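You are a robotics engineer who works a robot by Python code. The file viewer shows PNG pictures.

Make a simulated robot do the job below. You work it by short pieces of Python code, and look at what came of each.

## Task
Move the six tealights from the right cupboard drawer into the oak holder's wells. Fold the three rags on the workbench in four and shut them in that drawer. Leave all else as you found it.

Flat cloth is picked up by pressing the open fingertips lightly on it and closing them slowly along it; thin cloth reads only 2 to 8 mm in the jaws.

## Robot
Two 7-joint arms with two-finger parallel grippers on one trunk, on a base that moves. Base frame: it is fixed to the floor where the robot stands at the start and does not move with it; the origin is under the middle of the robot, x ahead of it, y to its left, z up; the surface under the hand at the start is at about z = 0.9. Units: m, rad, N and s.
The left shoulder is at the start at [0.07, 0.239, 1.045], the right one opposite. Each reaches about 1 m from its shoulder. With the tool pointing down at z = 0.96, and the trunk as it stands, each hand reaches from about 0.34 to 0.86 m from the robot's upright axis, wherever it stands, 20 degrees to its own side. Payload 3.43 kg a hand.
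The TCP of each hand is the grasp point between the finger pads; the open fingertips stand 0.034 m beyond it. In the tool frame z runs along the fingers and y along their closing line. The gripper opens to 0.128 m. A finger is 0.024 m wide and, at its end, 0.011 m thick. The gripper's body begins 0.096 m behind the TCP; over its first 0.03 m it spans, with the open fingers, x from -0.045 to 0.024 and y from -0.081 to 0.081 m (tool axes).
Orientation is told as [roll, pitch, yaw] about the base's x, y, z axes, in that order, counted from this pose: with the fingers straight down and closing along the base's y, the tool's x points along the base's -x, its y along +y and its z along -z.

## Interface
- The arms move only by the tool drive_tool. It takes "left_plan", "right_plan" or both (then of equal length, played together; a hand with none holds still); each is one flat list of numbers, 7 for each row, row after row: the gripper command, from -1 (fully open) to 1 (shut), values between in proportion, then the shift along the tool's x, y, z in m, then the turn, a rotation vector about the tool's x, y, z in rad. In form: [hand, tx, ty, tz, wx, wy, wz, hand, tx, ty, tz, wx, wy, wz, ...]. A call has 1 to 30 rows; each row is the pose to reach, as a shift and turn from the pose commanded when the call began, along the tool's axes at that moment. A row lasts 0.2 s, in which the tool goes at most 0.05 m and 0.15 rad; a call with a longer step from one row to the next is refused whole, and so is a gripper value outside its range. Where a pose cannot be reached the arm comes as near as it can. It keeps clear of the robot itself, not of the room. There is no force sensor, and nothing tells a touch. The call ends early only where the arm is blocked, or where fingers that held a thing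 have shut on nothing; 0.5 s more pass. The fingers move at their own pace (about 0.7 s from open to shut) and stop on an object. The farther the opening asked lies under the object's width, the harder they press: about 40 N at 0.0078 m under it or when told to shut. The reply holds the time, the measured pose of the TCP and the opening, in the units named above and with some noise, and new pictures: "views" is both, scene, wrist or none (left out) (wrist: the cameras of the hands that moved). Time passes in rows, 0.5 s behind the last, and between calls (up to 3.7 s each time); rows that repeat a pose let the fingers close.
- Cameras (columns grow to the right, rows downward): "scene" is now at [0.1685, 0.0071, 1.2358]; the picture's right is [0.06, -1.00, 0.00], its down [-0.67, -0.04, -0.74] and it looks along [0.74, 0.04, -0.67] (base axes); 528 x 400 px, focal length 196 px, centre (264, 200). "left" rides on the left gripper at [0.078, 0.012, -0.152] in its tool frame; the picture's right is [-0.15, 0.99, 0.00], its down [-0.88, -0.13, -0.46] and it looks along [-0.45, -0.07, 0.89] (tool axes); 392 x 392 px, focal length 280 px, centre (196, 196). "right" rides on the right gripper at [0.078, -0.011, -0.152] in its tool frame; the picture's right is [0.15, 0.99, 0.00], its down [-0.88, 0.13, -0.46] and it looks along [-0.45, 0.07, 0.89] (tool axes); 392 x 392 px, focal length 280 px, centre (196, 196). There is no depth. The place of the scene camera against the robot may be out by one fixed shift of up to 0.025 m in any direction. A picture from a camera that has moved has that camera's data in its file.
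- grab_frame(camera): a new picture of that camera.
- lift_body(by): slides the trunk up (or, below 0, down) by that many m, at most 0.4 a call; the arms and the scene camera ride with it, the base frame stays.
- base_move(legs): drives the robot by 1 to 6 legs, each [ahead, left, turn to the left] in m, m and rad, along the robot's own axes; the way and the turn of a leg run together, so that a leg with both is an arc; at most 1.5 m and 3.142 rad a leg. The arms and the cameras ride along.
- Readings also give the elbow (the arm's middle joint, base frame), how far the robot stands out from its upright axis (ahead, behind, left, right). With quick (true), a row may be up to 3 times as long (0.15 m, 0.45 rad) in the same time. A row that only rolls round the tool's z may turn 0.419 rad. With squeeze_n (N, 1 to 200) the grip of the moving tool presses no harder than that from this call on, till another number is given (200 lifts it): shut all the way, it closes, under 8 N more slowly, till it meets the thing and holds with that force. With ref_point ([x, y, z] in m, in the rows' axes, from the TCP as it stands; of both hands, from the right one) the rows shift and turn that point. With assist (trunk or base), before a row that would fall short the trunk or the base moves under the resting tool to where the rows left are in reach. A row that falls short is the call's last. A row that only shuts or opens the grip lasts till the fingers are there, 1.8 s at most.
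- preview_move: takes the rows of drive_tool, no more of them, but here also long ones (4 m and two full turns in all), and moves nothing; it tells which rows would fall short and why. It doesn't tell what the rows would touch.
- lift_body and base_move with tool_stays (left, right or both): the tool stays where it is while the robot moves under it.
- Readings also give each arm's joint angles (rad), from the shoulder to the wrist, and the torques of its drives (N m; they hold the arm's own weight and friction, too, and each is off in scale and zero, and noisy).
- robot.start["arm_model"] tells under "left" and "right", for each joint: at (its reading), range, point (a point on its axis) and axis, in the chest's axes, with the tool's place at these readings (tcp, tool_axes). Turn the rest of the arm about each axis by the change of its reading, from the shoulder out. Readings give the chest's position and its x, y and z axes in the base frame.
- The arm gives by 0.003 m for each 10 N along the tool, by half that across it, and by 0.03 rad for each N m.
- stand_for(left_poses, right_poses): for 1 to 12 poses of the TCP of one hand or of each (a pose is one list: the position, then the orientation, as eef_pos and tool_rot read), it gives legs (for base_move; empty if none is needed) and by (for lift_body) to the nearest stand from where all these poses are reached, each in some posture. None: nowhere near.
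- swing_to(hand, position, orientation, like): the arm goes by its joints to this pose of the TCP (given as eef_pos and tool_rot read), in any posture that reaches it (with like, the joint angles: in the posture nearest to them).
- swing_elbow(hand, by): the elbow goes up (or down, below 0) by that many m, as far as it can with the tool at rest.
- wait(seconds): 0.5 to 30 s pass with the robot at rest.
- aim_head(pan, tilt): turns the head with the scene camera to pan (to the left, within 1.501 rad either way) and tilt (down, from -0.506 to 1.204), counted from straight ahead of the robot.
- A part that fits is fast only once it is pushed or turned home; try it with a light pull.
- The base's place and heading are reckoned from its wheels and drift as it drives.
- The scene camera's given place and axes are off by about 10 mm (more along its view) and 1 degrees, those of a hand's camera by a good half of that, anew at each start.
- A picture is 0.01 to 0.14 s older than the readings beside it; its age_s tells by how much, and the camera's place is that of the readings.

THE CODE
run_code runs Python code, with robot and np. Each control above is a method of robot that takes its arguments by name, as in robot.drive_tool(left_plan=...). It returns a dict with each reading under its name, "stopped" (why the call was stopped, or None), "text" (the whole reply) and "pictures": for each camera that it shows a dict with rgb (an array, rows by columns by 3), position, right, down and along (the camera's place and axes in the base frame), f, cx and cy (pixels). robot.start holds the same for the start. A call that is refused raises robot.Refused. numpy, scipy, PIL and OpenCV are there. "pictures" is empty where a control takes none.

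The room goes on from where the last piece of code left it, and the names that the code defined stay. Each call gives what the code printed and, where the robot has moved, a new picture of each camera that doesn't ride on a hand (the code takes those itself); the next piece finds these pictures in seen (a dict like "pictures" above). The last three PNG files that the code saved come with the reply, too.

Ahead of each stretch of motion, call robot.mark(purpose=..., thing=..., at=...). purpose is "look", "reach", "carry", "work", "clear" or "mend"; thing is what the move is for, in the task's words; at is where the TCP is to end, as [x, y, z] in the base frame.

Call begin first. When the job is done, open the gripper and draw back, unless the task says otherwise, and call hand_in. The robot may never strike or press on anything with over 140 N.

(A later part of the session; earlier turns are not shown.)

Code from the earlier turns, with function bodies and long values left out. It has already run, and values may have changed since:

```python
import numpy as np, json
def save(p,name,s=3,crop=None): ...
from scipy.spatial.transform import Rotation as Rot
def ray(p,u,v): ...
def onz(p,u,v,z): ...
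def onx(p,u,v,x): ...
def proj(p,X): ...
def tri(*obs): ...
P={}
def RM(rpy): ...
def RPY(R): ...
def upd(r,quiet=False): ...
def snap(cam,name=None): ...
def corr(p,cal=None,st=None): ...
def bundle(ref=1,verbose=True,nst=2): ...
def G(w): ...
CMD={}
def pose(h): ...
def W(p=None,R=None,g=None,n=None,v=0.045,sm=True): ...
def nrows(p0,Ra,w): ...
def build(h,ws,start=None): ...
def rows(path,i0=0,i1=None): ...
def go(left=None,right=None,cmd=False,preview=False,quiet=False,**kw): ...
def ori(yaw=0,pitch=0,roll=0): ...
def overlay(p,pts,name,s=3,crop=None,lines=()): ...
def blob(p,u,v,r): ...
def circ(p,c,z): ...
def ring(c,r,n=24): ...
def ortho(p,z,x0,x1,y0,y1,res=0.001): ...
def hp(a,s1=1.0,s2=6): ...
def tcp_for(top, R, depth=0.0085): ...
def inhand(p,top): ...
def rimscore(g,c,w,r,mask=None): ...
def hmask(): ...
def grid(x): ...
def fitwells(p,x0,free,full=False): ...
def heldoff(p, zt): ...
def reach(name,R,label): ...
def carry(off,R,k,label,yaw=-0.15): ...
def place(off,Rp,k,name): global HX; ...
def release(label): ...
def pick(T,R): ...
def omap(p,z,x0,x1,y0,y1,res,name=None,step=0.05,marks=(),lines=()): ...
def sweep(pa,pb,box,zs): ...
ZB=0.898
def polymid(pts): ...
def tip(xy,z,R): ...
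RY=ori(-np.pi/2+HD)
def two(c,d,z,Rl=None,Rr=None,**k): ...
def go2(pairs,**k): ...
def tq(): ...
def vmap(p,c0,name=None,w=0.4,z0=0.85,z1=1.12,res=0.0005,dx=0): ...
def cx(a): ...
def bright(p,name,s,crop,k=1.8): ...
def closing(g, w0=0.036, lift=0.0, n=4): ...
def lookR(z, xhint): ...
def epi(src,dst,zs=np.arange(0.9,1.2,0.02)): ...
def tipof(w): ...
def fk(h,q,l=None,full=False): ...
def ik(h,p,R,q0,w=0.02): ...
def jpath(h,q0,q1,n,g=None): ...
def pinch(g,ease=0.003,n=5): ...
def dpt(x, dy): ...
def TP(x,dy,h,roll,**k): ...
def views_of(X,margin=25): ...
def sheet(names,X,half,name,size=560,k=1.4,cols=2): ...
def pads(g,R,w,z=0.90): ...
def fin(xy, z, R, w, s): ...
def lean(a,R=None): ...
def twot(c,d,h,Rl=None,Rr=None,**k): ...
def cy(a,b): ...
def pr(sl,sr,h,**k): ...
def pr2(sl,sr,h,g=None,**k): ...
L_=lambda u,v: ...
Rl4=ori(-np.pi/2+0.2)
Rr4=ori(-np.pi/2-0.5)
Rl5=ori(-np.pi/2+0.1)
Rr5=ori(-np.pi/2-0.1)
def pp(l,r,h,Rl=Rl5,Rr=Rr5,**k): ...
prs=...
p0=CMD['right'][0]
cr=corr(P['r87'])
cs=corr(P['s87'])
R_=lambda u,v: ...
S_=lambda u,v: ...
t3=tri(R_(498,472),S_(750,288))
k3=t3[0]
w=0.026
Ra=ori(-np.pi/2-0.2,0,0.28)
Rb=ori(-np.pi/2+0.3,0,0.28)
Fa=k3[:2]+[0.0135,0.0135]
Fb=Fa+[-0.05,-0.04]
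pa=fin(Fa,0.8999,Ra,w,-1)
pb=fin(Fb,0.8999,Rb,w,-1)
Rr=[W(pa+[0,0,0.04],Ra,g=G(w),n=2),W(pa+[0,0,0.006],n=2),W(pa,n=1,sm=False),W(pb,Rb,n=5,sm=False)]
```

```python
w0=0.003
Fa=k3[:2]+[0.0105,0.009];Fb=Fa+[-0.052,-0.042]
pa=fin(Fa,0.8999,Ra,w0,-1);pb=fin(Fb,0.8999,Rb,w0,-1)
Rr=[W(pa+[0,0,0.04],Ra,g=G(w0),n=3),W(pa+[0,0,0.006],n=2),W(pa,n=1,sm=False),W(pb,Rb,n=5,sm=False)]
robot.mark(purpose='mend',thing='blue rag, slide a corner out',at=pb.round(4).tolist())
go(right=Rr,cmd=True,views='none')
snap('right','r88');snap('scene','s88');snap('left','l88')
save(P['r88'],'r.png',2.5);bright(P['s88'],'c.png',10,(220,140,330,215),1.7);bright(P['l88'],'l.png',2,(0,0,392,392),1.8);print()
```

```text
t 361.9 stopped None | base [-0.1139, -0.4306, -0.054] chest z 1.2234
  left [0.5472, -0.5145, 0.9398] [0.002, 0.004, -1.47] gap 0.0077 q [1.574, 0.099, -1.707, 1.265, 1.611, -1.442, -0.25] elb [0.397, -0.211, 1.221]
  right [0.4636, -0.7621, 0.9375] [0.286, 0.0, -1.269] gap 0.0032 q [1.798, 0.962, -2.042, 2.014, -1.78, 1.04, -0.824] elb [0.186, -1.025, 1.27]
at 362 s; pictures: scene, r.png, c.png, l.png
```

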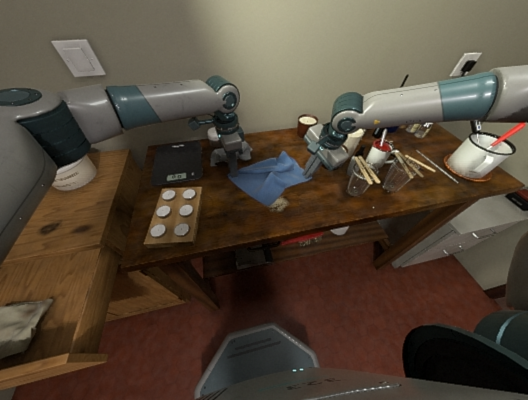

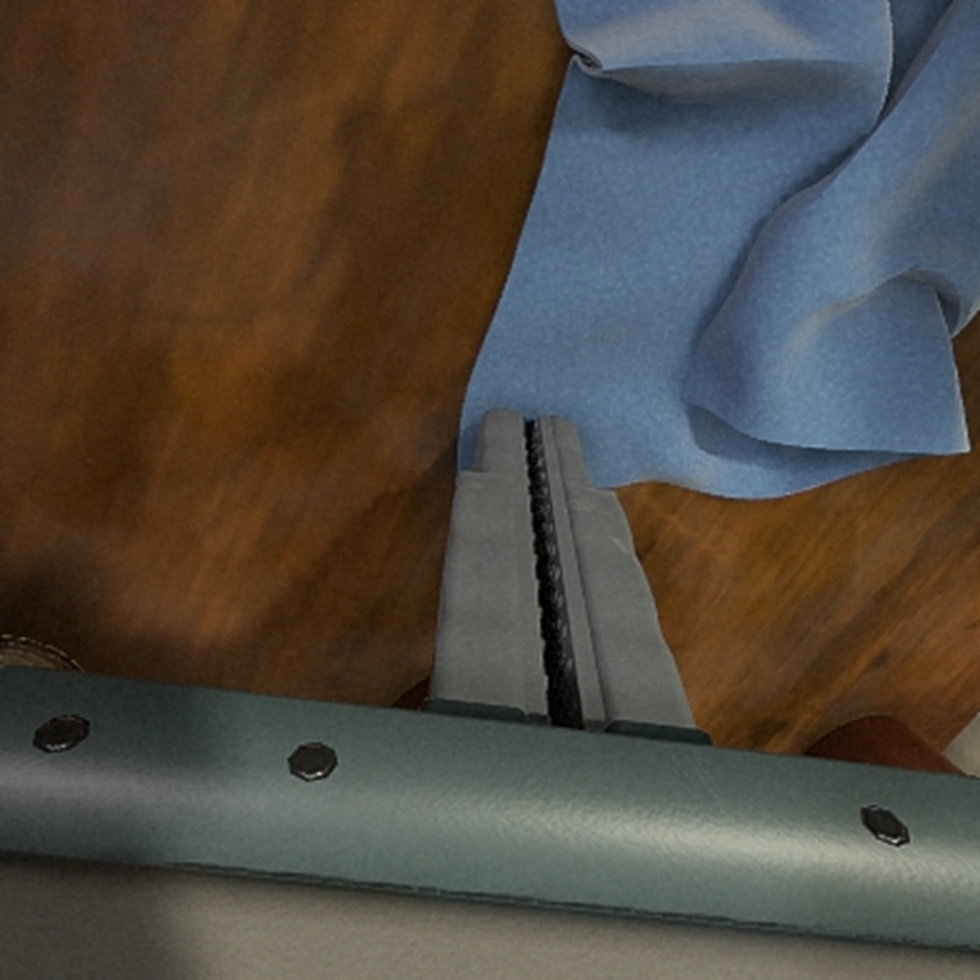

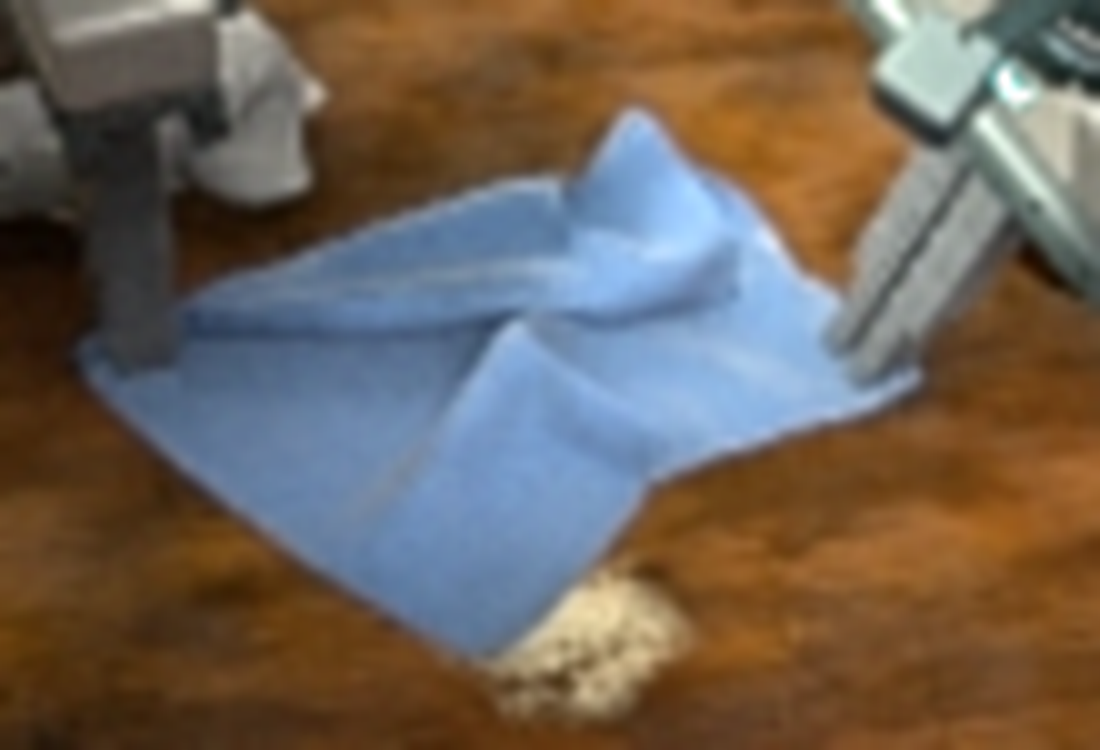

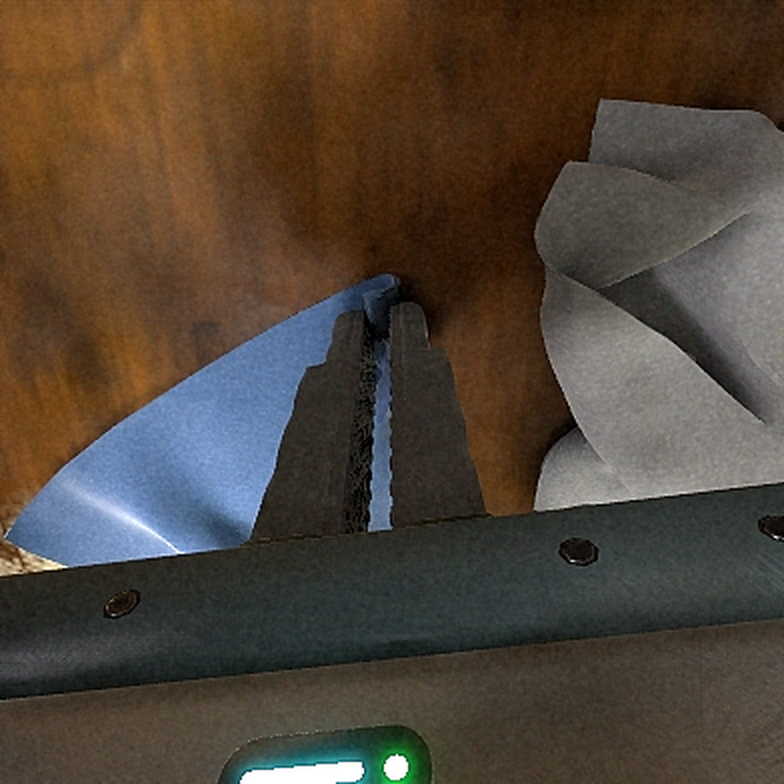

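```python
cr=corr(P['r88']);cl=corr(P['l88']);cs=corr(P['s88'])
ea,eb=onz(cr,458/2.5,465/2.5,0.90),onz(cr,472/2.5,380/2.5,0.901);ec=onz(cr,520/2.5,245/2.5,0.90);print(ea,eb,ec,Fb)
k4=onz(cl,2.5,270,0.90);print('K4',k4,onz(cs,220+48.0,140+66.2,0.90),'kink',onz(cs,220+65.2,140+48.5,0.90),onz(cl,31,283,0.90),onz(cl,30,234,0.902))
d=(ec-ea)[:2];d/=np.linalg.norm(d);n=np.array([d[1],-d[0]]);print(d,n,'finger centre inside edge',(Fb-ea[:2])@n,(Fb-ea[:2])@d)
yaw=np.arctan2(n[1],n[0])-np.pi/2;print(yaw)
```

```text
[ 0.459  -0.7698  0.9   ] [ 0.4515 -0.7446  0.901 ] [ 0.4484 -0.7079  0.9   ] [ 0.4653 -0.7624]
K4 [ 0.3725 -0.605   0.9   ] [ 0.3842 -0.59    0.9   ] kink [ 0.4394 -0.6672  0.9   ] [ 0.393  -0.6217  0.9   ] [ 0.4107 -0.5664  0.902 ]
[-0.1681  0.9858] [0.9858 0.1681] finger centre inside edge 0.007512132723392057 0.006211410727418878
-1.4018516207325886
at 362 s; pictures: none, as the robot has not moved
```

```python
w=0.025;Rc=ori(-1.33);Rb2=ori(-1.29,0,0.2)
g3=fin(Fb,0.8985,Rc,w,-1)
Rl6=lean(-0.15,ori(-0.95));pl0=CMD['left'][0]
robot.mark(purpose='reach',thing='blue rag, two near corners',at=g3.round(4).tolist())
Rr=[W(fin(Fb,0.8996,Rb2,w,-1),Rb2,g=G(w),n=2,sm=False),W(g3,Rc,n=2,sm=False)]+pinch(g3,0.002,2)
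L=[W(pl0,g=G(0.028),n=1,sm=False),W(pl0+[0.012,0.003,0.03],n=2),W(pl0+[-0.02,0.0,0.075],ori(-1.35),n=2),W(pl0+[-0.06,-0.01,0.075],ori(-1.2),n=2)]
go(left=L,right=Rr,cmd=True,views='none')
Rr7=lean(0.28,Rc);t3=g3+Rc[:,2]*0.034
go(left=[W(tip((0.405,-0.585),0.965,Rl6),Rl6,n=4)],right=[W(tip(t3[:2],0.908,Rr7),Rr7,n=4)],cmd=True,views='none')
snap('right','r89');snap('scene','s89');snap('left','l89')
save(P['r89'],'r.png',2);bright(P['s89'],'c.png',10,(220,140,330,215),1.7);bright(P['l89'],'l.png',2.5,(0,0,392,392),1.8);print()
```

```text
t 363.9 stopped None | base [-0.1138, -0.4305, -0.054] chest z 1.2249
  left [0.4881, -0.5252, 1.0148] [0.003, 0.007, -1.201] gap 0.0275 q [1.691, 0.127, -1.669, 1.484, 1.691, -1.506, 0.202] elb [0.394, -0.199, 1.274]
  right [0.4831, -0.758, 0.9354] [-0.002, 0.0, -1.327] gap 0.0 q [1.803, 0.778, -2.061, 1.745, -1.459, 1.225, -0.963] elb [0.244, -0.9731, 1.285]
t 365.3 stopped None | base [-0.1139, -0.4306, -0.054] chest z 1.2243
  left [0.4049, -0.58, 0.9981] [-0.092, -0.113, -0.946] gap 0.0275 q [1.656, 0.112, -1.649, 1.71, 1.639, -1.344, 0.698] elb [0.396, -0.206, 1.259]
  right [0.4824, -0.7675, 0.9408] [0.082, 0.267, -1.316] gap 0.0 q [1.733, 0.92, -1.96, 1.698, -1.281, 1.121, -1.199] elb [0.204, -1.013, 1.258]
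at 365 s; pictures: scene, r.png, c.png, l.png
```

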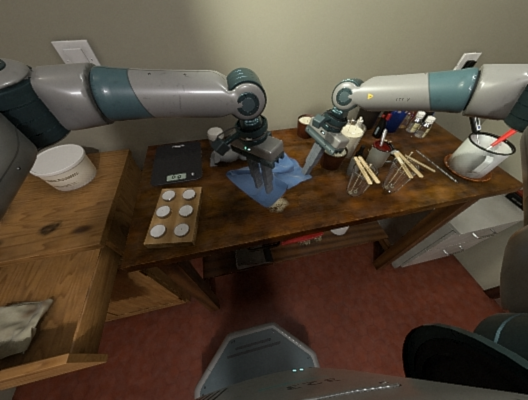

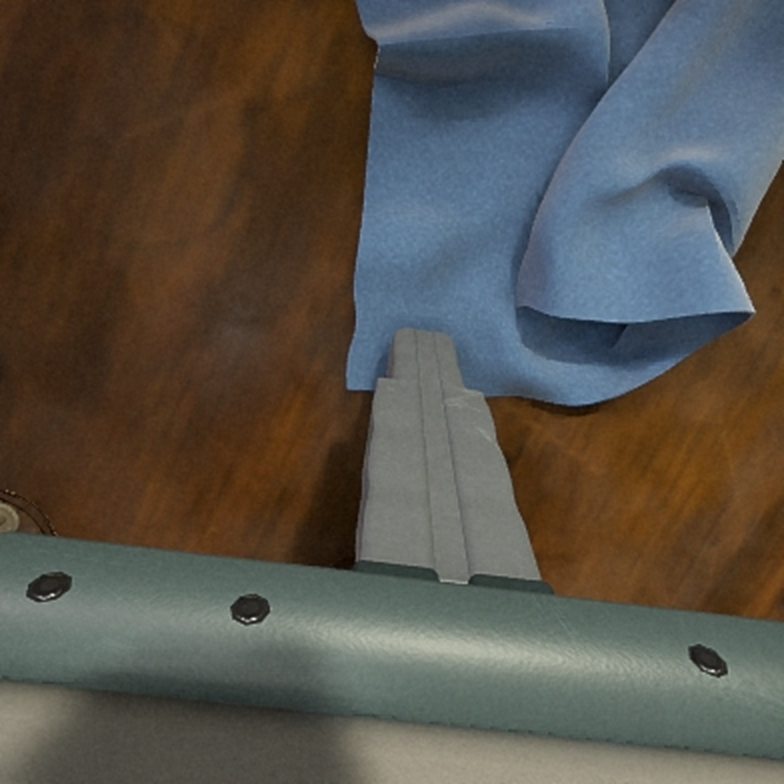

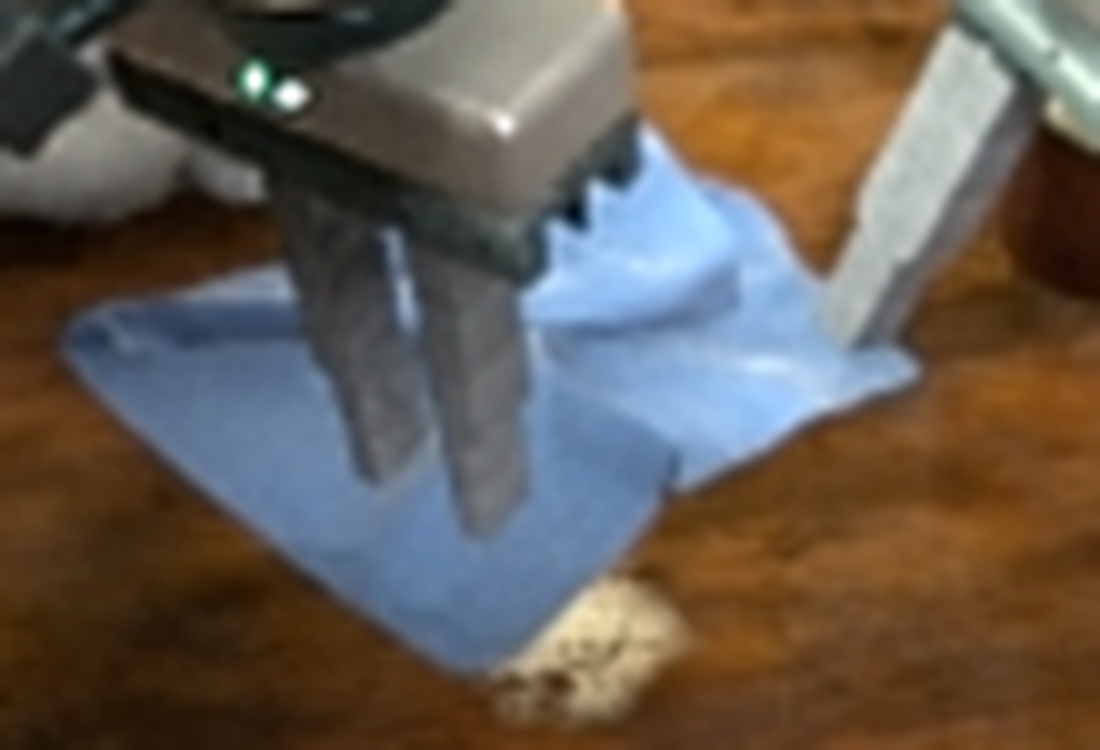

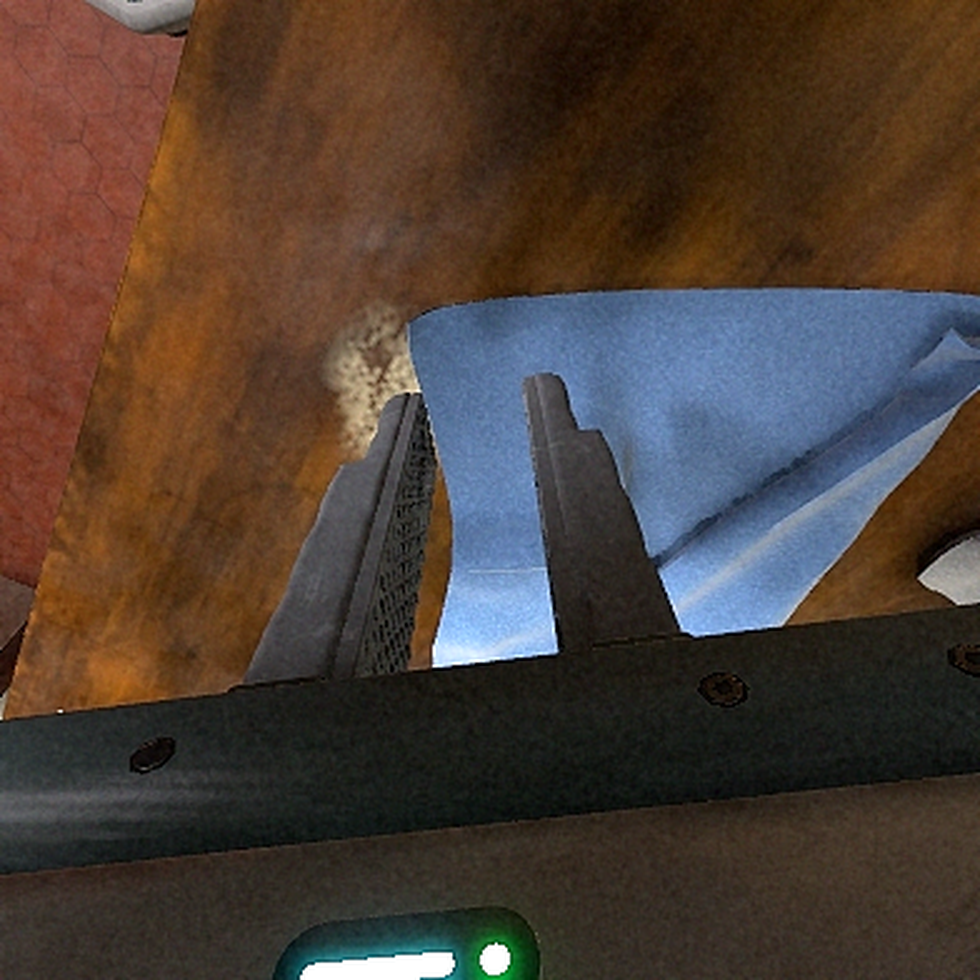

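```python
cr=corr(P['r89']);cl=corr(P['l89'])
k3=onz(cr,346/2,389/2,0.90);e3=onz(cr,360/2,240/2,0.90);s3=onz(cr,490/2,396/2,0.90)
k4=onz(cl,409/2.5,320/2.5,0.903);e4=onz(cl,442/2.5,460/2.5,0.903);s4=onz(cl,520/2.5,294/2.5,0.903)
print(k3,e3,s3,k4,e4,s4)
def hem(k,e,side,w,inset=0.008,along=0.017):
    d=(e-k)[:2];d/=np.linalg.norm(d);n=np.array([d[1],-d[0]])*side
    return k[:2]+d*along+n*(inset+w/2),np.arctan2(n[1],n[0])-np.pi/2
w=0.036
c3,y3=hem(k3,e3,1,w,0.007,0.016);c4,y4=hem(k4,e4,-1,w,0.008,0.014);print(c3,y3,c4,y4)
def tl(R,a): return R@Rot.from_euler('y',a).as_matrix()
R3=lean(0.0,ori(y3));R4=ori(y4)
R3=tl(ori(y3),0.08);R4=tl(ori(y4),-0.08);print(R3[:,2],R4[:,2])
g3=tip(c3,0.8983,R3);g4=tip(c4,0.8983,R4)
overlay(P['r89'],[k3],'r.png',2,lines=pads(np.r_[c3,0.9],ori(y3),w));overlay(P['l89'],[k4],'l.png',2,lines=pads(np.r_[c4,0.9],ori(y4),w))
Rr=[W(g3+[0,0,0.016],R3,g=G(w),n=3,sm=False),W(g3,n=2,sm=False)]+pinch(g3,0.001,5)
L=[W(g4+[0,0,0.016],R4,g=G(w),n=3,sm=False),W(g4,n=2,sm=False)]+pinch(g4,0.001,5)
r=go(left=L,right=Rr,cmd=True,preview=True)
```

```text
[ 0.4636 -0.7771  0.9   ] [ 0.4493 -0.7249  0.9   ] [ 0.5165 -0.7606  0.9   ] [ 0.3744 -0.5925  0.903 ] [ 0.4095 -0.6405  0.903 ] [ 0.4049 -0.5654  0.903 ]
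[ 0.4835 -0.7551] -1.3040437036740034 [ 0.4037 -0.5885] -0.9398060633310553
[-0.0211  0.0771 -0.9968] [ 0.0471 -0.0645 -0.9968]
rows 11 every row is in reach
at 365 s; pictures: scene, r.png, l.png
```

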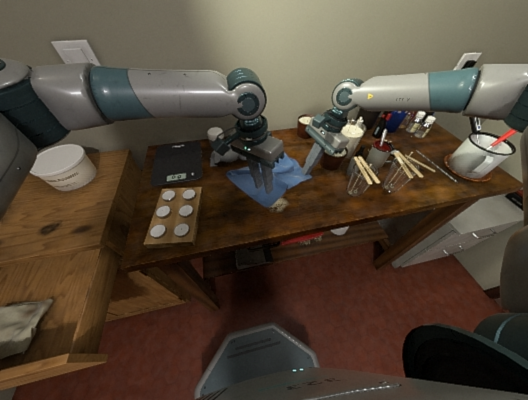

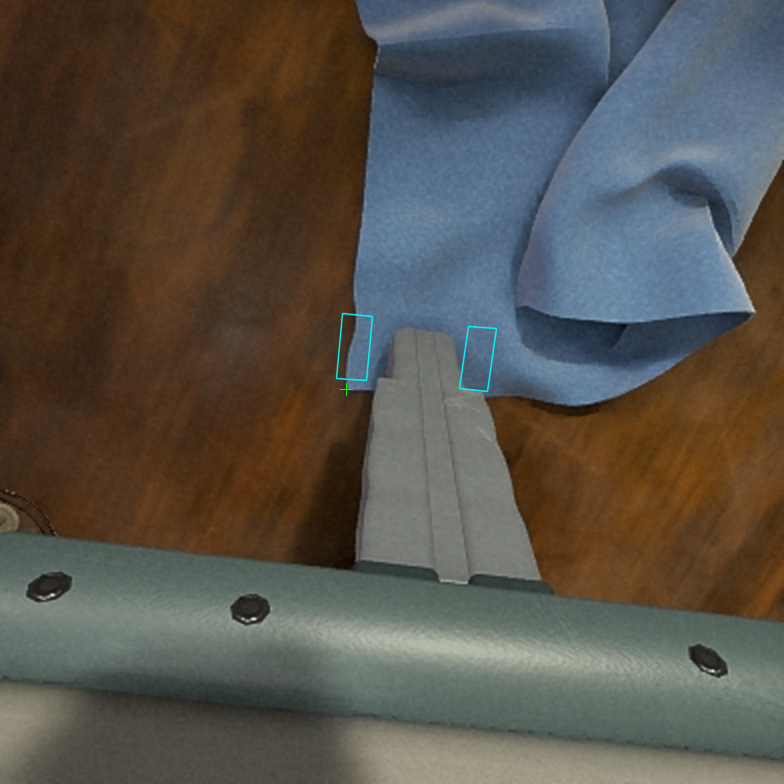

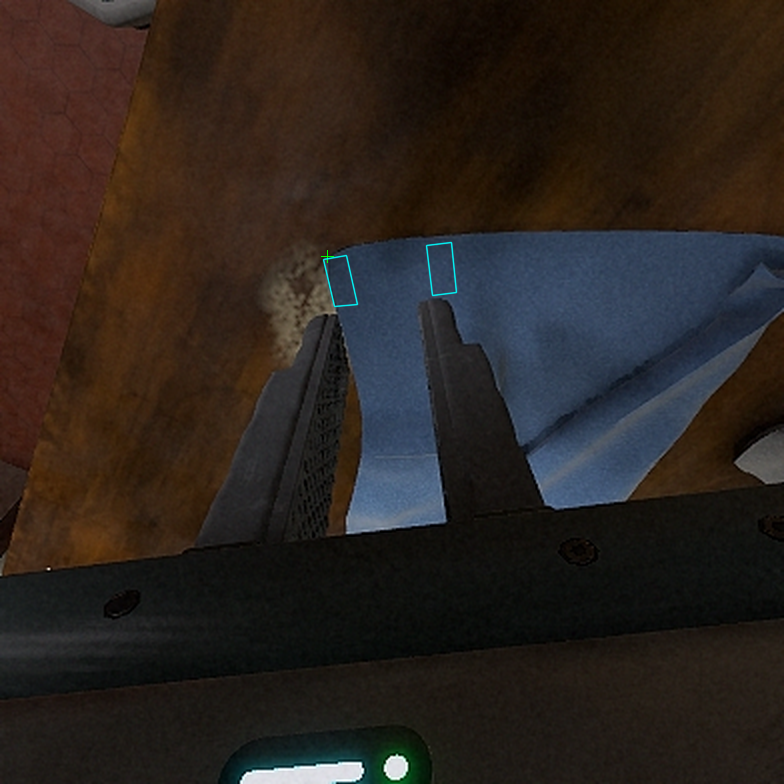

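```python
c3,y3=hem(k3,e3,1,w,0.0095,0.018);c4,y4=hem(k4,e4,-1,w,0.009,0.015)
R3=ori(y3);R4=ori(y4);g3=tip(c3,0.8983,R3);g4=tip(c4,0.8983,R4)
Rr=[W(g3+[0,0,0.016],R3,g=G(w),n=3,sm=False),W(g3,n=2,sm=False)]+pinch(g3,0.001,5)
L=[W(g4+[0,0,0.016],R4,g=G(w),n=3,sm=False),W(g4,n=2,sm=False)]+pinch(g4,0.001,5)
robot.mark(purpose='reach',thing='blue rag, two near corners',at=g4.round(4).tolist())
go(left=L,right=Rr,cmd=True,views='none')
snap('right','r90');snap('left','l90')
save(P['r90'],'r.png',2);bright(P['l90'],'l.png',2,(0,0,392,392),1.8);print()
```

```text
t 373.5 stopped None | base [-0.1139, -0.4305, -0.054] chest z 1.2243
  left [0.4038, -0.5894, 0.9357] [0.003, 0.005, -0.943] gap 0.0022 q [1.6, -0.005, -1.744, 1.59, 1.593, -1.403, 0.705] elb [0.393, -0.256, 1.231]
  right [0.486, -0.7523, 0.9355] [0.0, 0.0, -1.3] gap 0.0038 q [1.787, 0.768, -2.037, 1.735, -1.464, 1.237, -0.986] elb [0.248, -0.97, 1.281]
at 374 s; pictures: scene, r.png, l.png
```

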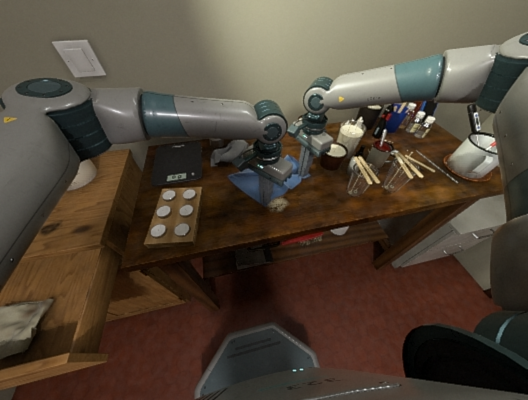

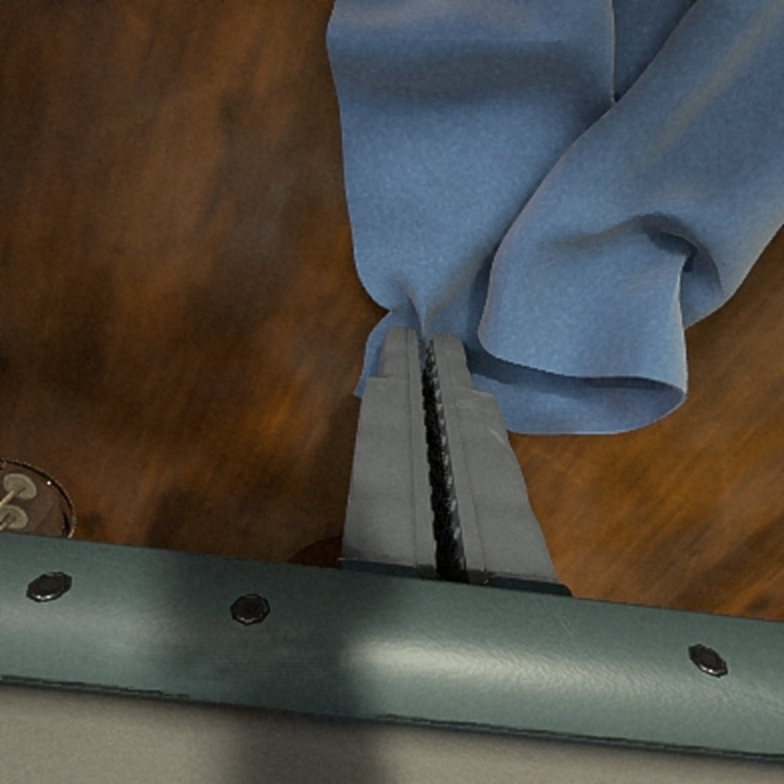

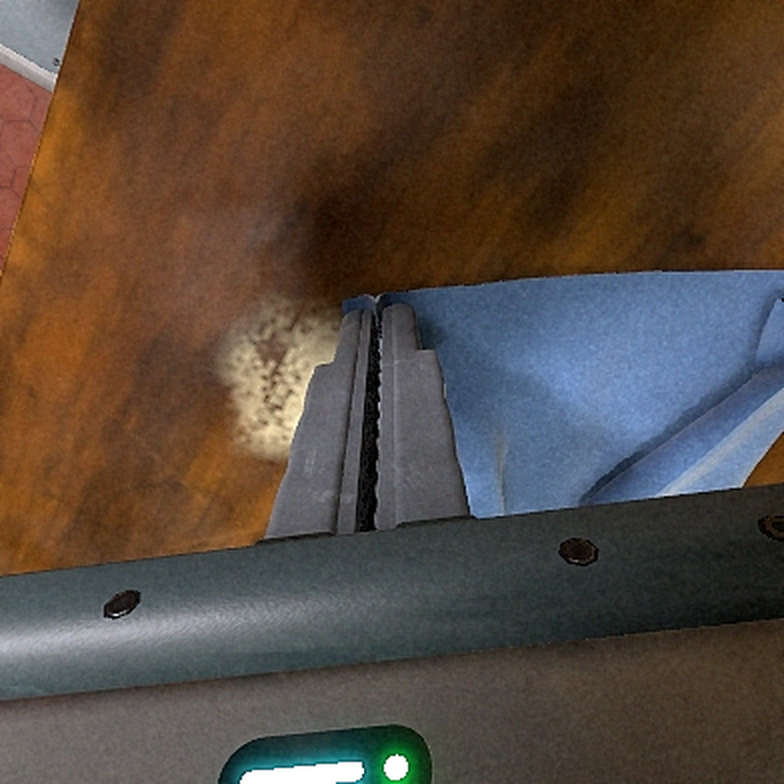

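```python
RL,RR=lean(-0.12),lean(0.12)
c0=np.array([0.345,-0.615,0])
prs=[pp((0.40,-0.565),(0.46,-0.752),0.06,lean(-0.08,ori(-1.2)),lean(0.08,ori(-1.4)),n=3),twot((0.395,-0.635),0.203,0.17,n=4),twot(cx(0),0.206,0.255,n=3)]
r=go2(prs,cmd=True,preview=True)
if 'every row' in r['text']:
    robot.mark(purpose='work',thing='blue rag, hang it out',at=prs[-1][0]['p'].round(4).tolist())
    go2(prs,cmd=True,views='none')
    snap('right','r91');snap('left','l91');snap('scene','s91')
    save(P['r91'],'r.png',2);bright(P['l91'],'l.png',2,(0,0,392,392),1.8);vmap(P['s91'],c0,'s.png',w=0.4,z0=0.85,z1=1.22);print()
```

```text
rows 10 every row is in reach
t 376.8 stopped None | base [-0.1139, -0.4306, -0.054] chest z 1.2244
  left [0.3501, -0.5087, 1.1866] [-0.002, -0.117, -1.627] gap 0.0022 q [1.915, 0.25, -1.421, 1.869, 1.946, -1.571, 0.098] elb [0.368, -0.146, 1.372]
  right [0.3385, -0.7218, 1.1863] [0.0, 0.12, -1.621] gap 0.0022 q [2.255, 0.965, -1.855, 2.1, -1.049, 1.524, -0.483] elb [0.136, -1.022, 1.388]
at 377 s; pictures: scene, r.png, l.png, s.png
```

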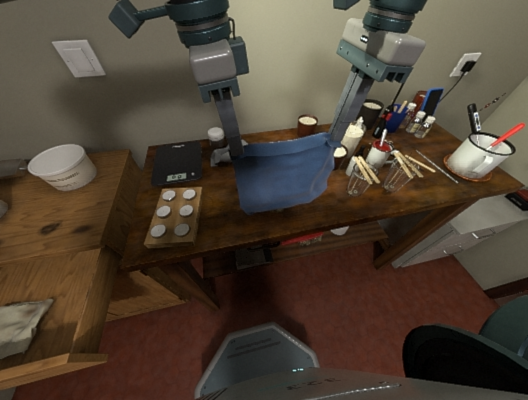

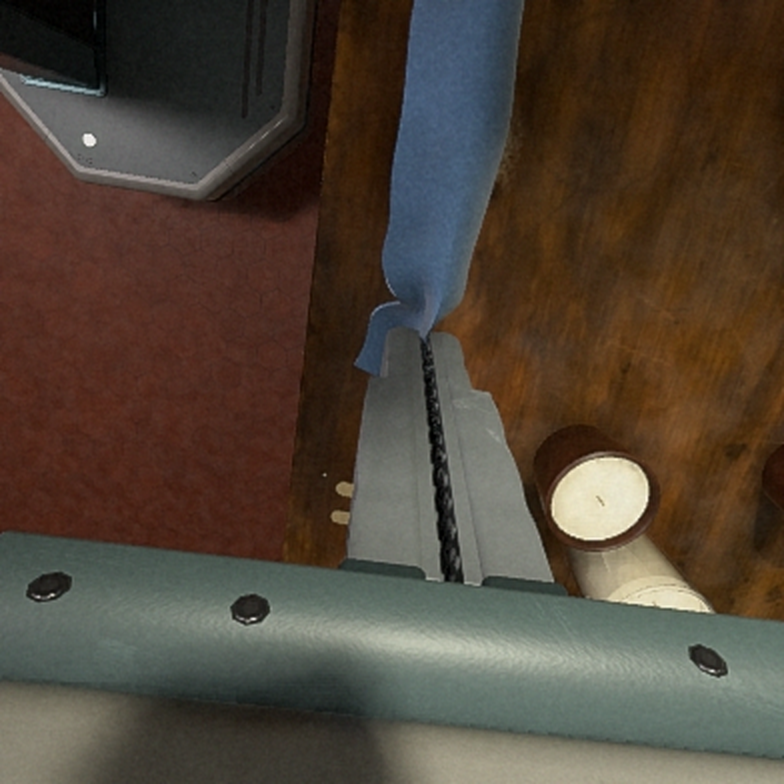

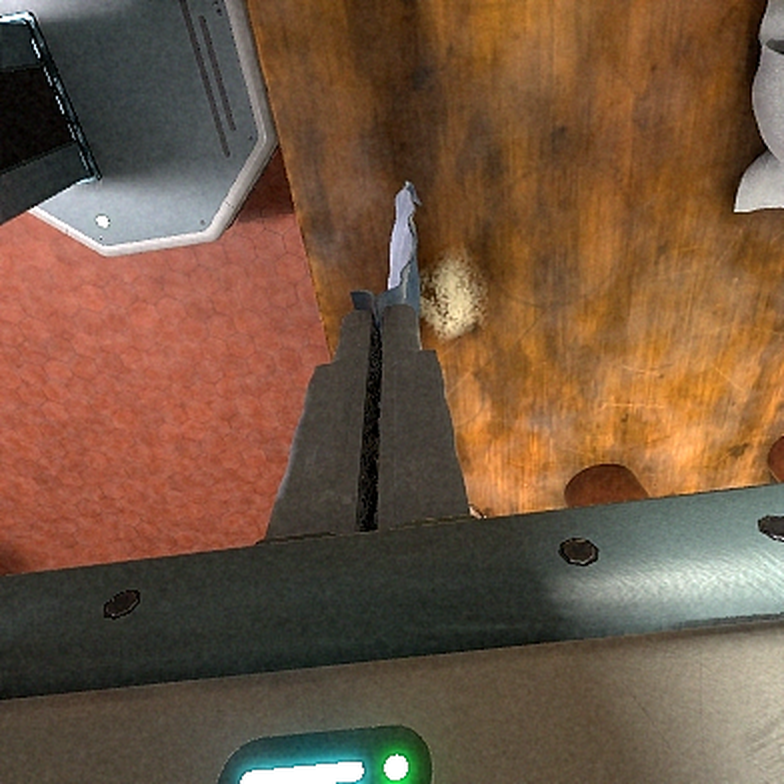

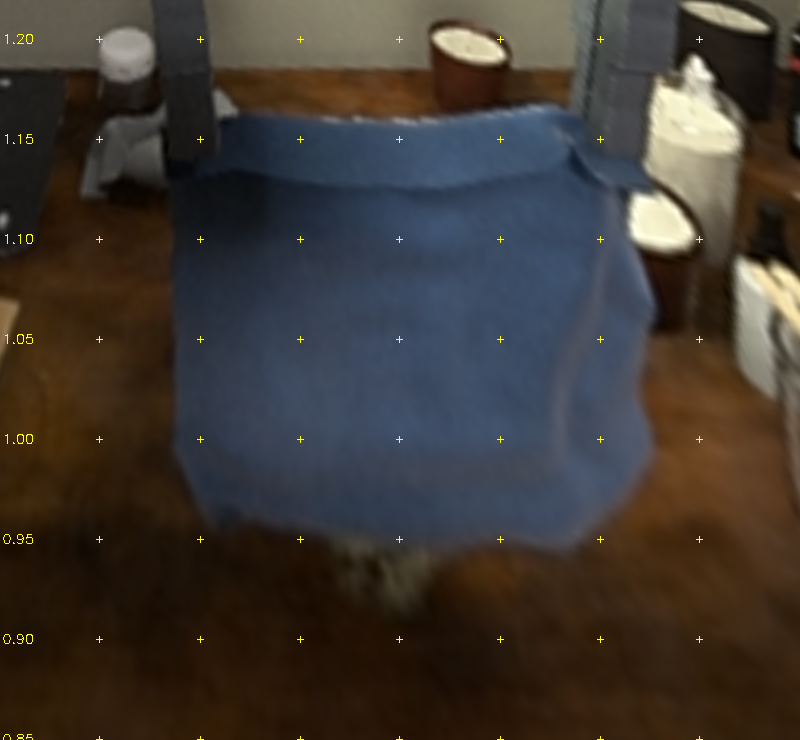

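```python
c0=np.array([0.56,-0.625,0])
RL0,RR0=lean(-0.05),lean(0.05)
prs=[twot((0.46,-0.62),0.207,0.25,n=4),twot(cx(-0.01),0.208,0.238,n=4),twot(cx(0),0.208,0.222,n=2,sm=False),twot(cx(-0.012),0.208,0.20,n=1),twot(cx(-0.055),0.208,0.165,n=2),twot(cx(-0.115),0.208,0.118,n=3),twot(cx(-0.17),0.208,0.065,RL0,RR0,n=3),twot(cx(-0.205),0.208,0.025,RL0,RR0,n=2),twot(cx(-0.217),0.208,0.012,RL0,RR0,n=1,sm=False)]
r=go2(prs,cmd=True,preview=True)
if 'every row' in r['text']:
    robot.mark(purpose='work',thing='blue rag, lay it out flat',at=prs[-1][0]['p'].round(4).tolist())
    go2(prs,cmd=True,views='none')
    snap('right','r92');snap('left','l92');snap('scene','s92')
    save(P['r92'],'r.png',2);bright(P['l92'],'l.png',2,(0,0,392,392),1.8);omap(P['s92'],0.90,0.27,0.65,-0.80,-0.40,0.0005,'s.png');print()
```

```text
rows 22 every row is in reach
t 384.6 stopped None | base [-0.1139, -0.4305, -0.054] chest z 1.2234
  left [0.349, -0.5076, 0.9439] [-0.002, -0.042, -1.628] gap 0.0022 q [1.583, 0.209, -1.702, 1.97, 1.522, -1.405, 0.192] elb [0.396, -0.164, 1.225]
  right [0.337, -0.7191, 0.9435] [-0.002, 0.049, -1.625] gap 0.0022 q [1.887, 0.925, -2.112, 2.25, -1.588, 1.185, -0.298] elb [0.1931, -1.016, 1.295]
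at 385 s; pictures: scene, r.png, l.png, s.png
```

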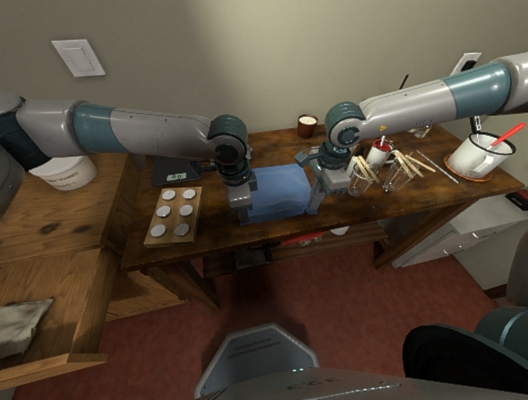

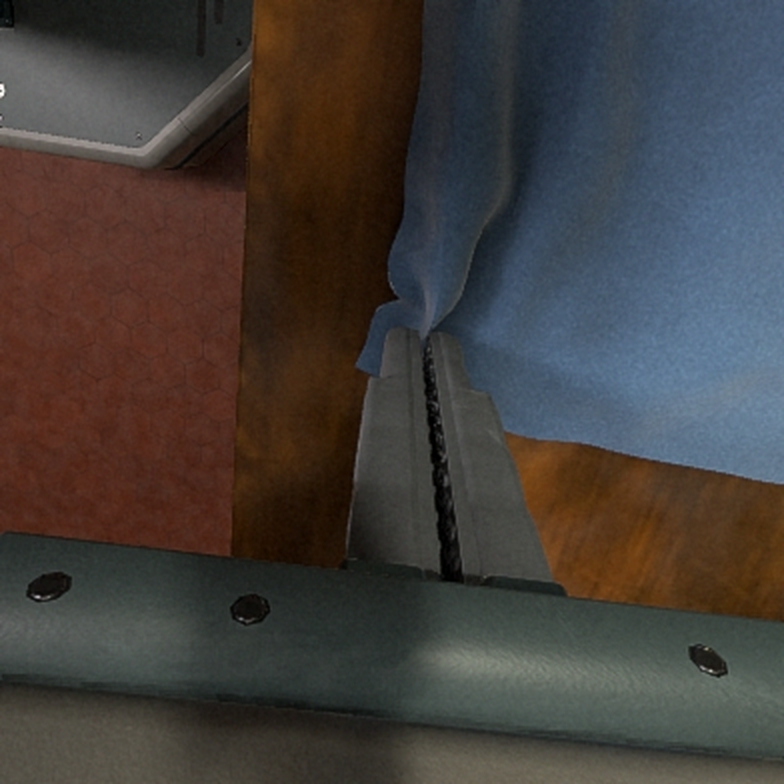

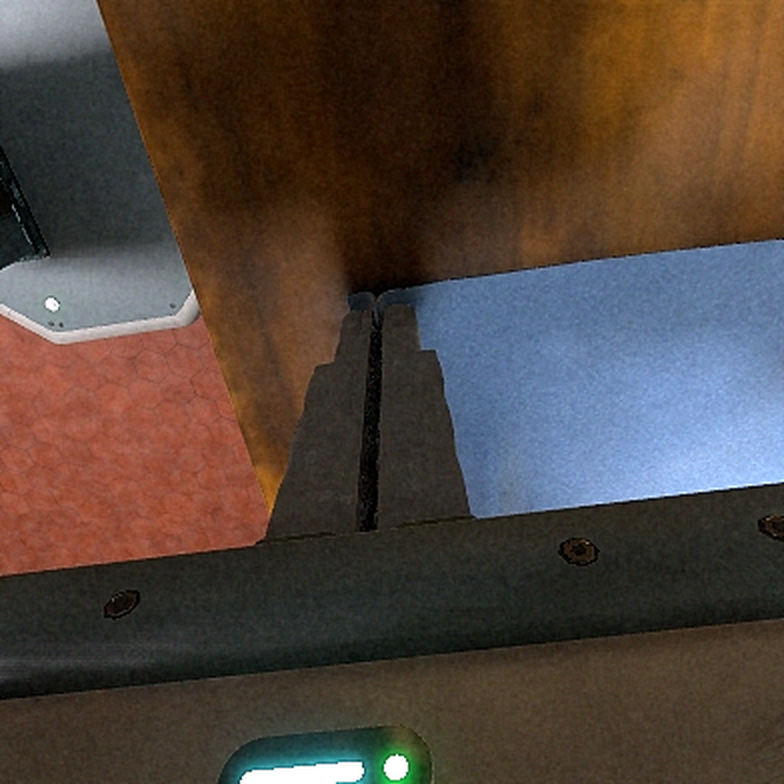

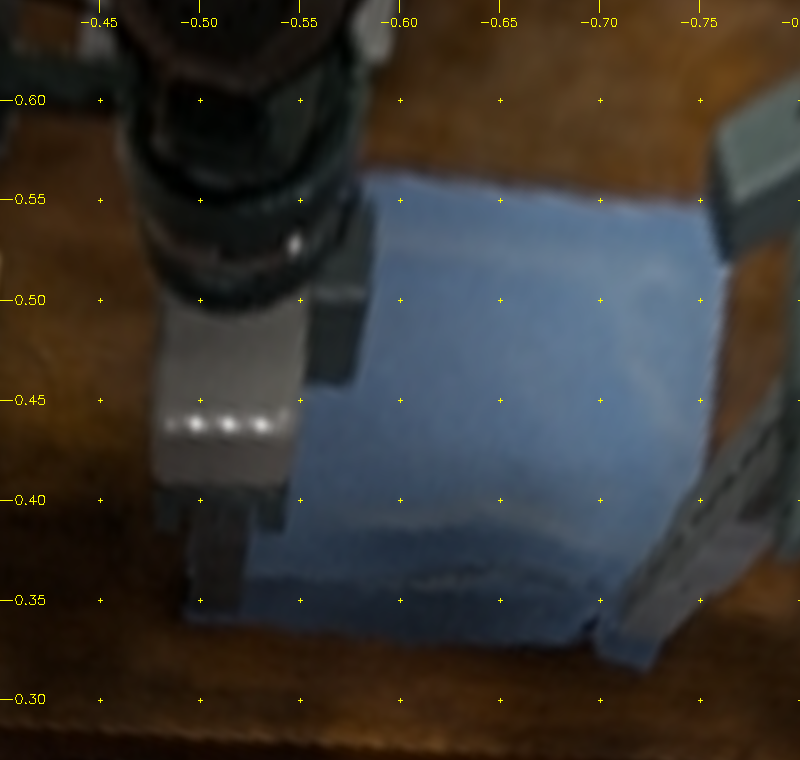

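```python
cc=cx(-0.217)
prs=[twot(cc,0.208,0.0008,RY,RY,n=2,sm=False),twot(cx(-0.217-0.019),0.208,0.001,RY,RY,g=G(0.04),n=5,sm=False)]
go2(prs,cmd=True,views='none',quiet=True)
prs=[twot(cx(-0.236),0.208,0.03,RY,RY,n=1),twot(cx(-0.18),0.215,0.09,RY,RY,n=2),twot(cx(-0.13),0.22,0.10,RY,RY,n=2)]
robot.mark(purpose='reach',thing='blue rag, middles of the side edges',at=[0.435,-0.515,0.9325])
go2(prs,cmd=True,views='none')
snap('right','r93');snap('left','l93');snap('scene','s93')
save(P['r93'],'r.png',2.5);bright(P['l93'],'l.png',2.5,(0,0,392,392),1.8);omap(P['s93'],0.90,0.27,0.65,-0.80,-0.40,0.0005,'s.png');print()
```

```text
t 388.1 stopped None | base [-0.1138, -0.4305, -0.054] chest z 1.2241
  left [0.4356, -0.5076, 1.032] [-0.002, 0.005, -1.627] gap 0.0397 q [1.702, 0.194, -1.614, 1.698, 1.691, -1.539, -0.07] elb [0.393, -0.171, 1.278]
  right [0.4234, -0.7282, 1.032] [0.002, -0.002, -1.623] gap 0.0397 q [2.005, 0.822, -2.037, 1.974, -1.358, 1.335, -0.518] elb [0.213, -0.986, 1.343]
at 388 s; pictures: scene, r.png, l.png, s.png
```

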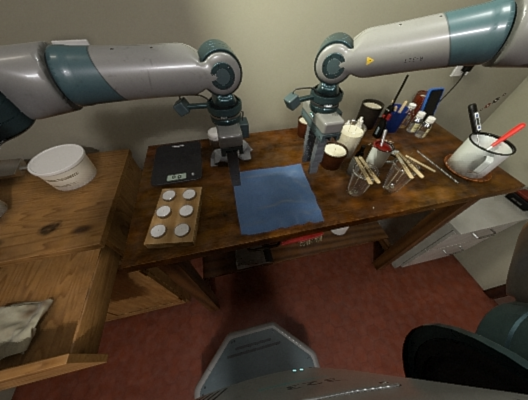

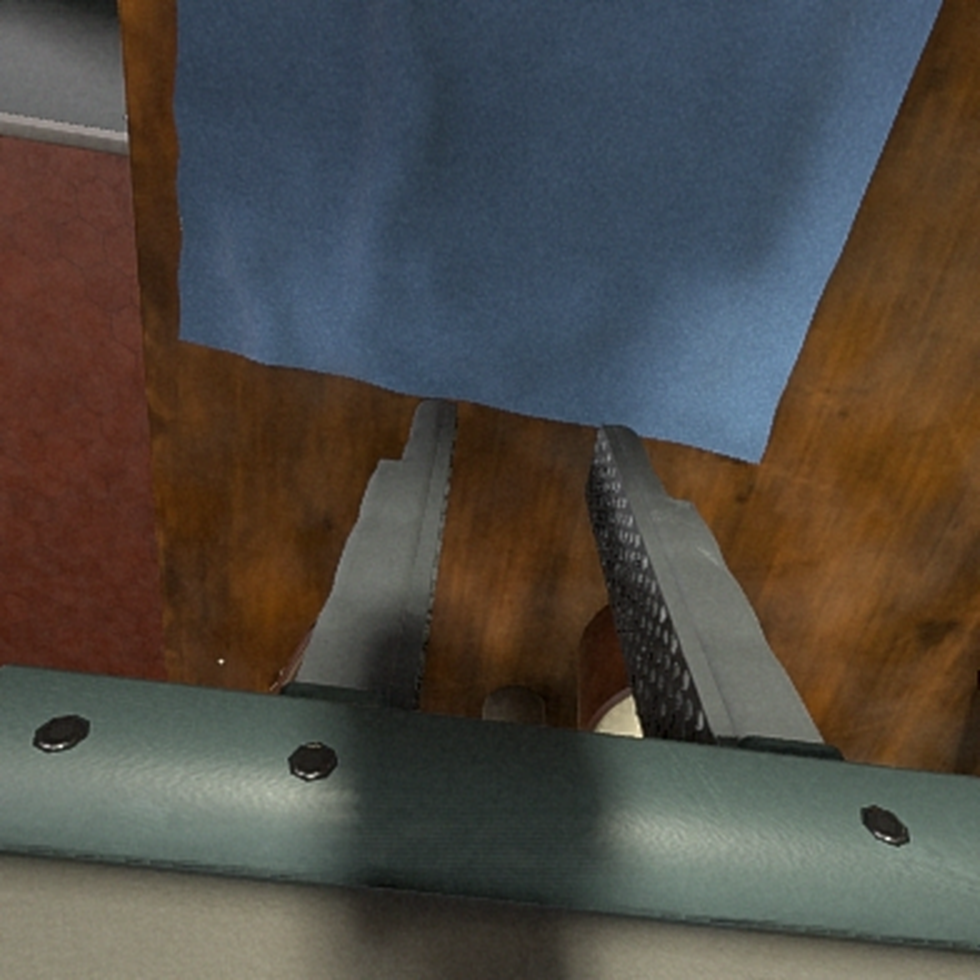

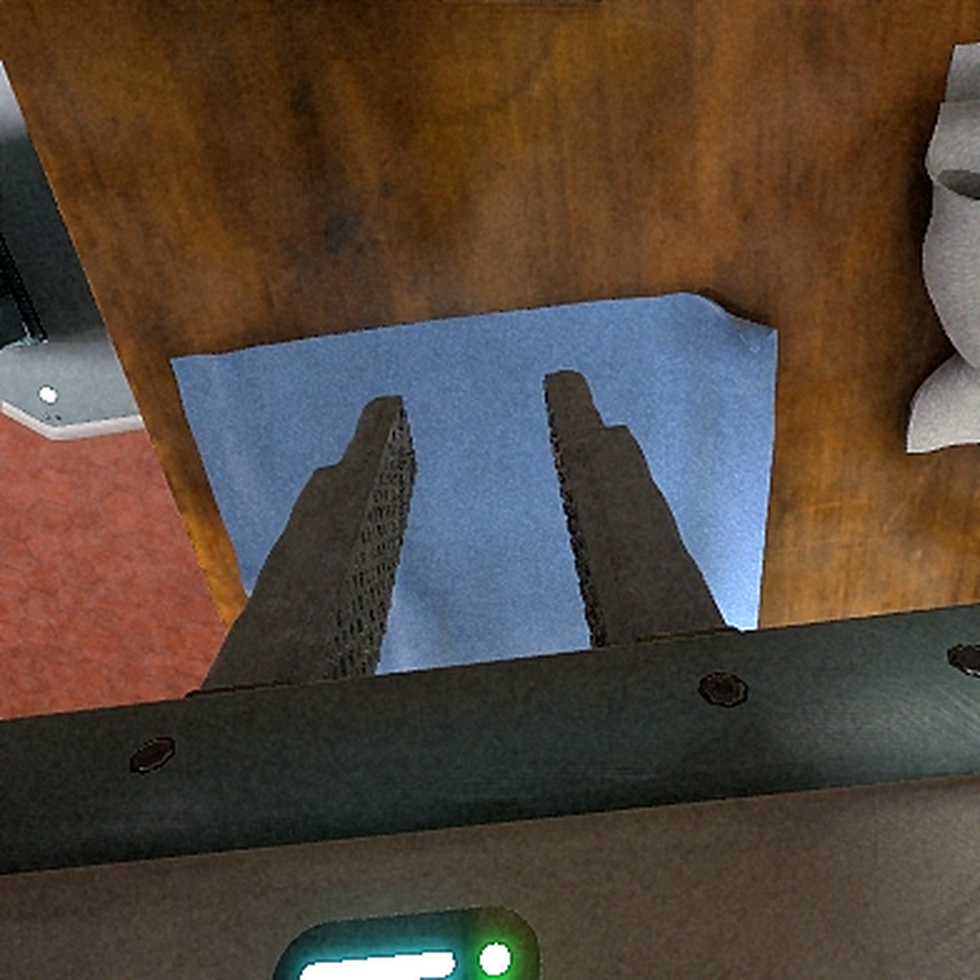

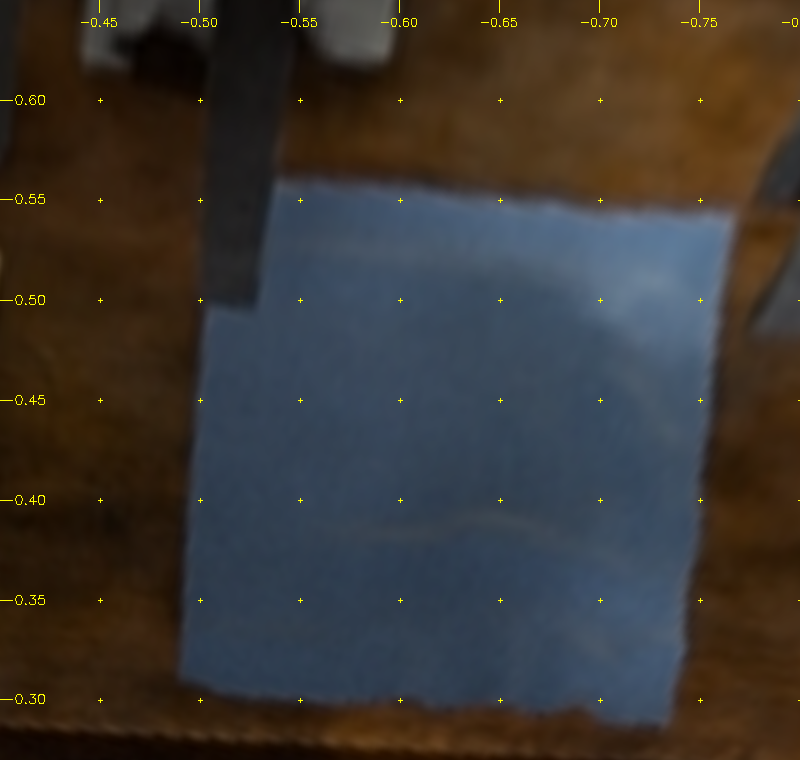

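```python
cr=corr(P['r93']);cl=corr(P['l93'])
Ln=onz(cl,170/2.5,359/2.5,0.901);Lb=onz(cl,690/2.5,293/2.5,0.903);Lf=onz(cl,778/2.5,330/2.5,0.908);Lm=onz(cl,480/2.5,314/2.5,0.90)
Rn=onz(cr,180/2.5,340/2.5,0.901);Rf=onz(cr,760/2.5,464/2.5,0.905);Rm=onz(cr,480/2.5,405/2.5,0.90)
print(Ln,Lb,Lf,Lm,Rn,Rf,Rm)
ll=np.linalg.norm(Lb-Ln)+np.linalg.norm(Lf-Lb)+0.010;lr=np.linalg.norm(Rf-Rn);print(ll,lr,np.linalg.norm(Ln-Rn),np.linalg.norm(Lf-Rf))
dl=(Lb-Ln)[:2];dl/=np.linalg.norm(dl);dr=(Rf-Rn)[:2];dr/=np.linalg.norm(dr)
ml=Ln[:2]+dl*ll/2;mr=(Rn+Rf)[:2]/2;print(ml,mr,np.linalg.norm(ml-mr))
v=(ml-mr)/np.linalg.norm(ml-mr);hd=np.arctan2(v[1],v[0])-np.pi/2;print(hd,np.arctan2(dl[1],dl[0]),np.arctan2(dr[1],dr[0]))
Rm_=ori(-np.pi/2+hd);w=0.04
cl_,cr_=ml-v*0.015,mr+v*0.015
overlay(P['r93'],[np.r_[mr,.9]],'r.png',2,lines=pads(np.r_[cr_,0.9],Rm_,w));overlay(P['l93'],[np.r_[ml,.9]],'l.png',2,lines=pads(np.r_[cl_,0.9],Rm_,w))
```

```text
[ 0.3059 -0.4908  0.901 ] [ 0.5203 -0.5066  0.903 ] [ 0.5527 -0.527   0.908 ] [ 0.4364 -0.4986  0.9   ] [ 0.2872 -0.7337  0.901 ] [ 0.5351 -0.764   0.905 ] [ 0.4116 -0.7504  0.9   ]
0.26359582248536584 0.2498137679420889 0.24360666544472426 0.23763374183213506
[ 0.4374 -0.5005] [ 0.4111 -0.7488] 0.24975284390148247
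-0.10519117751997054 -0.07334024484552414 -0.12157040263465345
at 388 s; pictures: r.png, l.png
```

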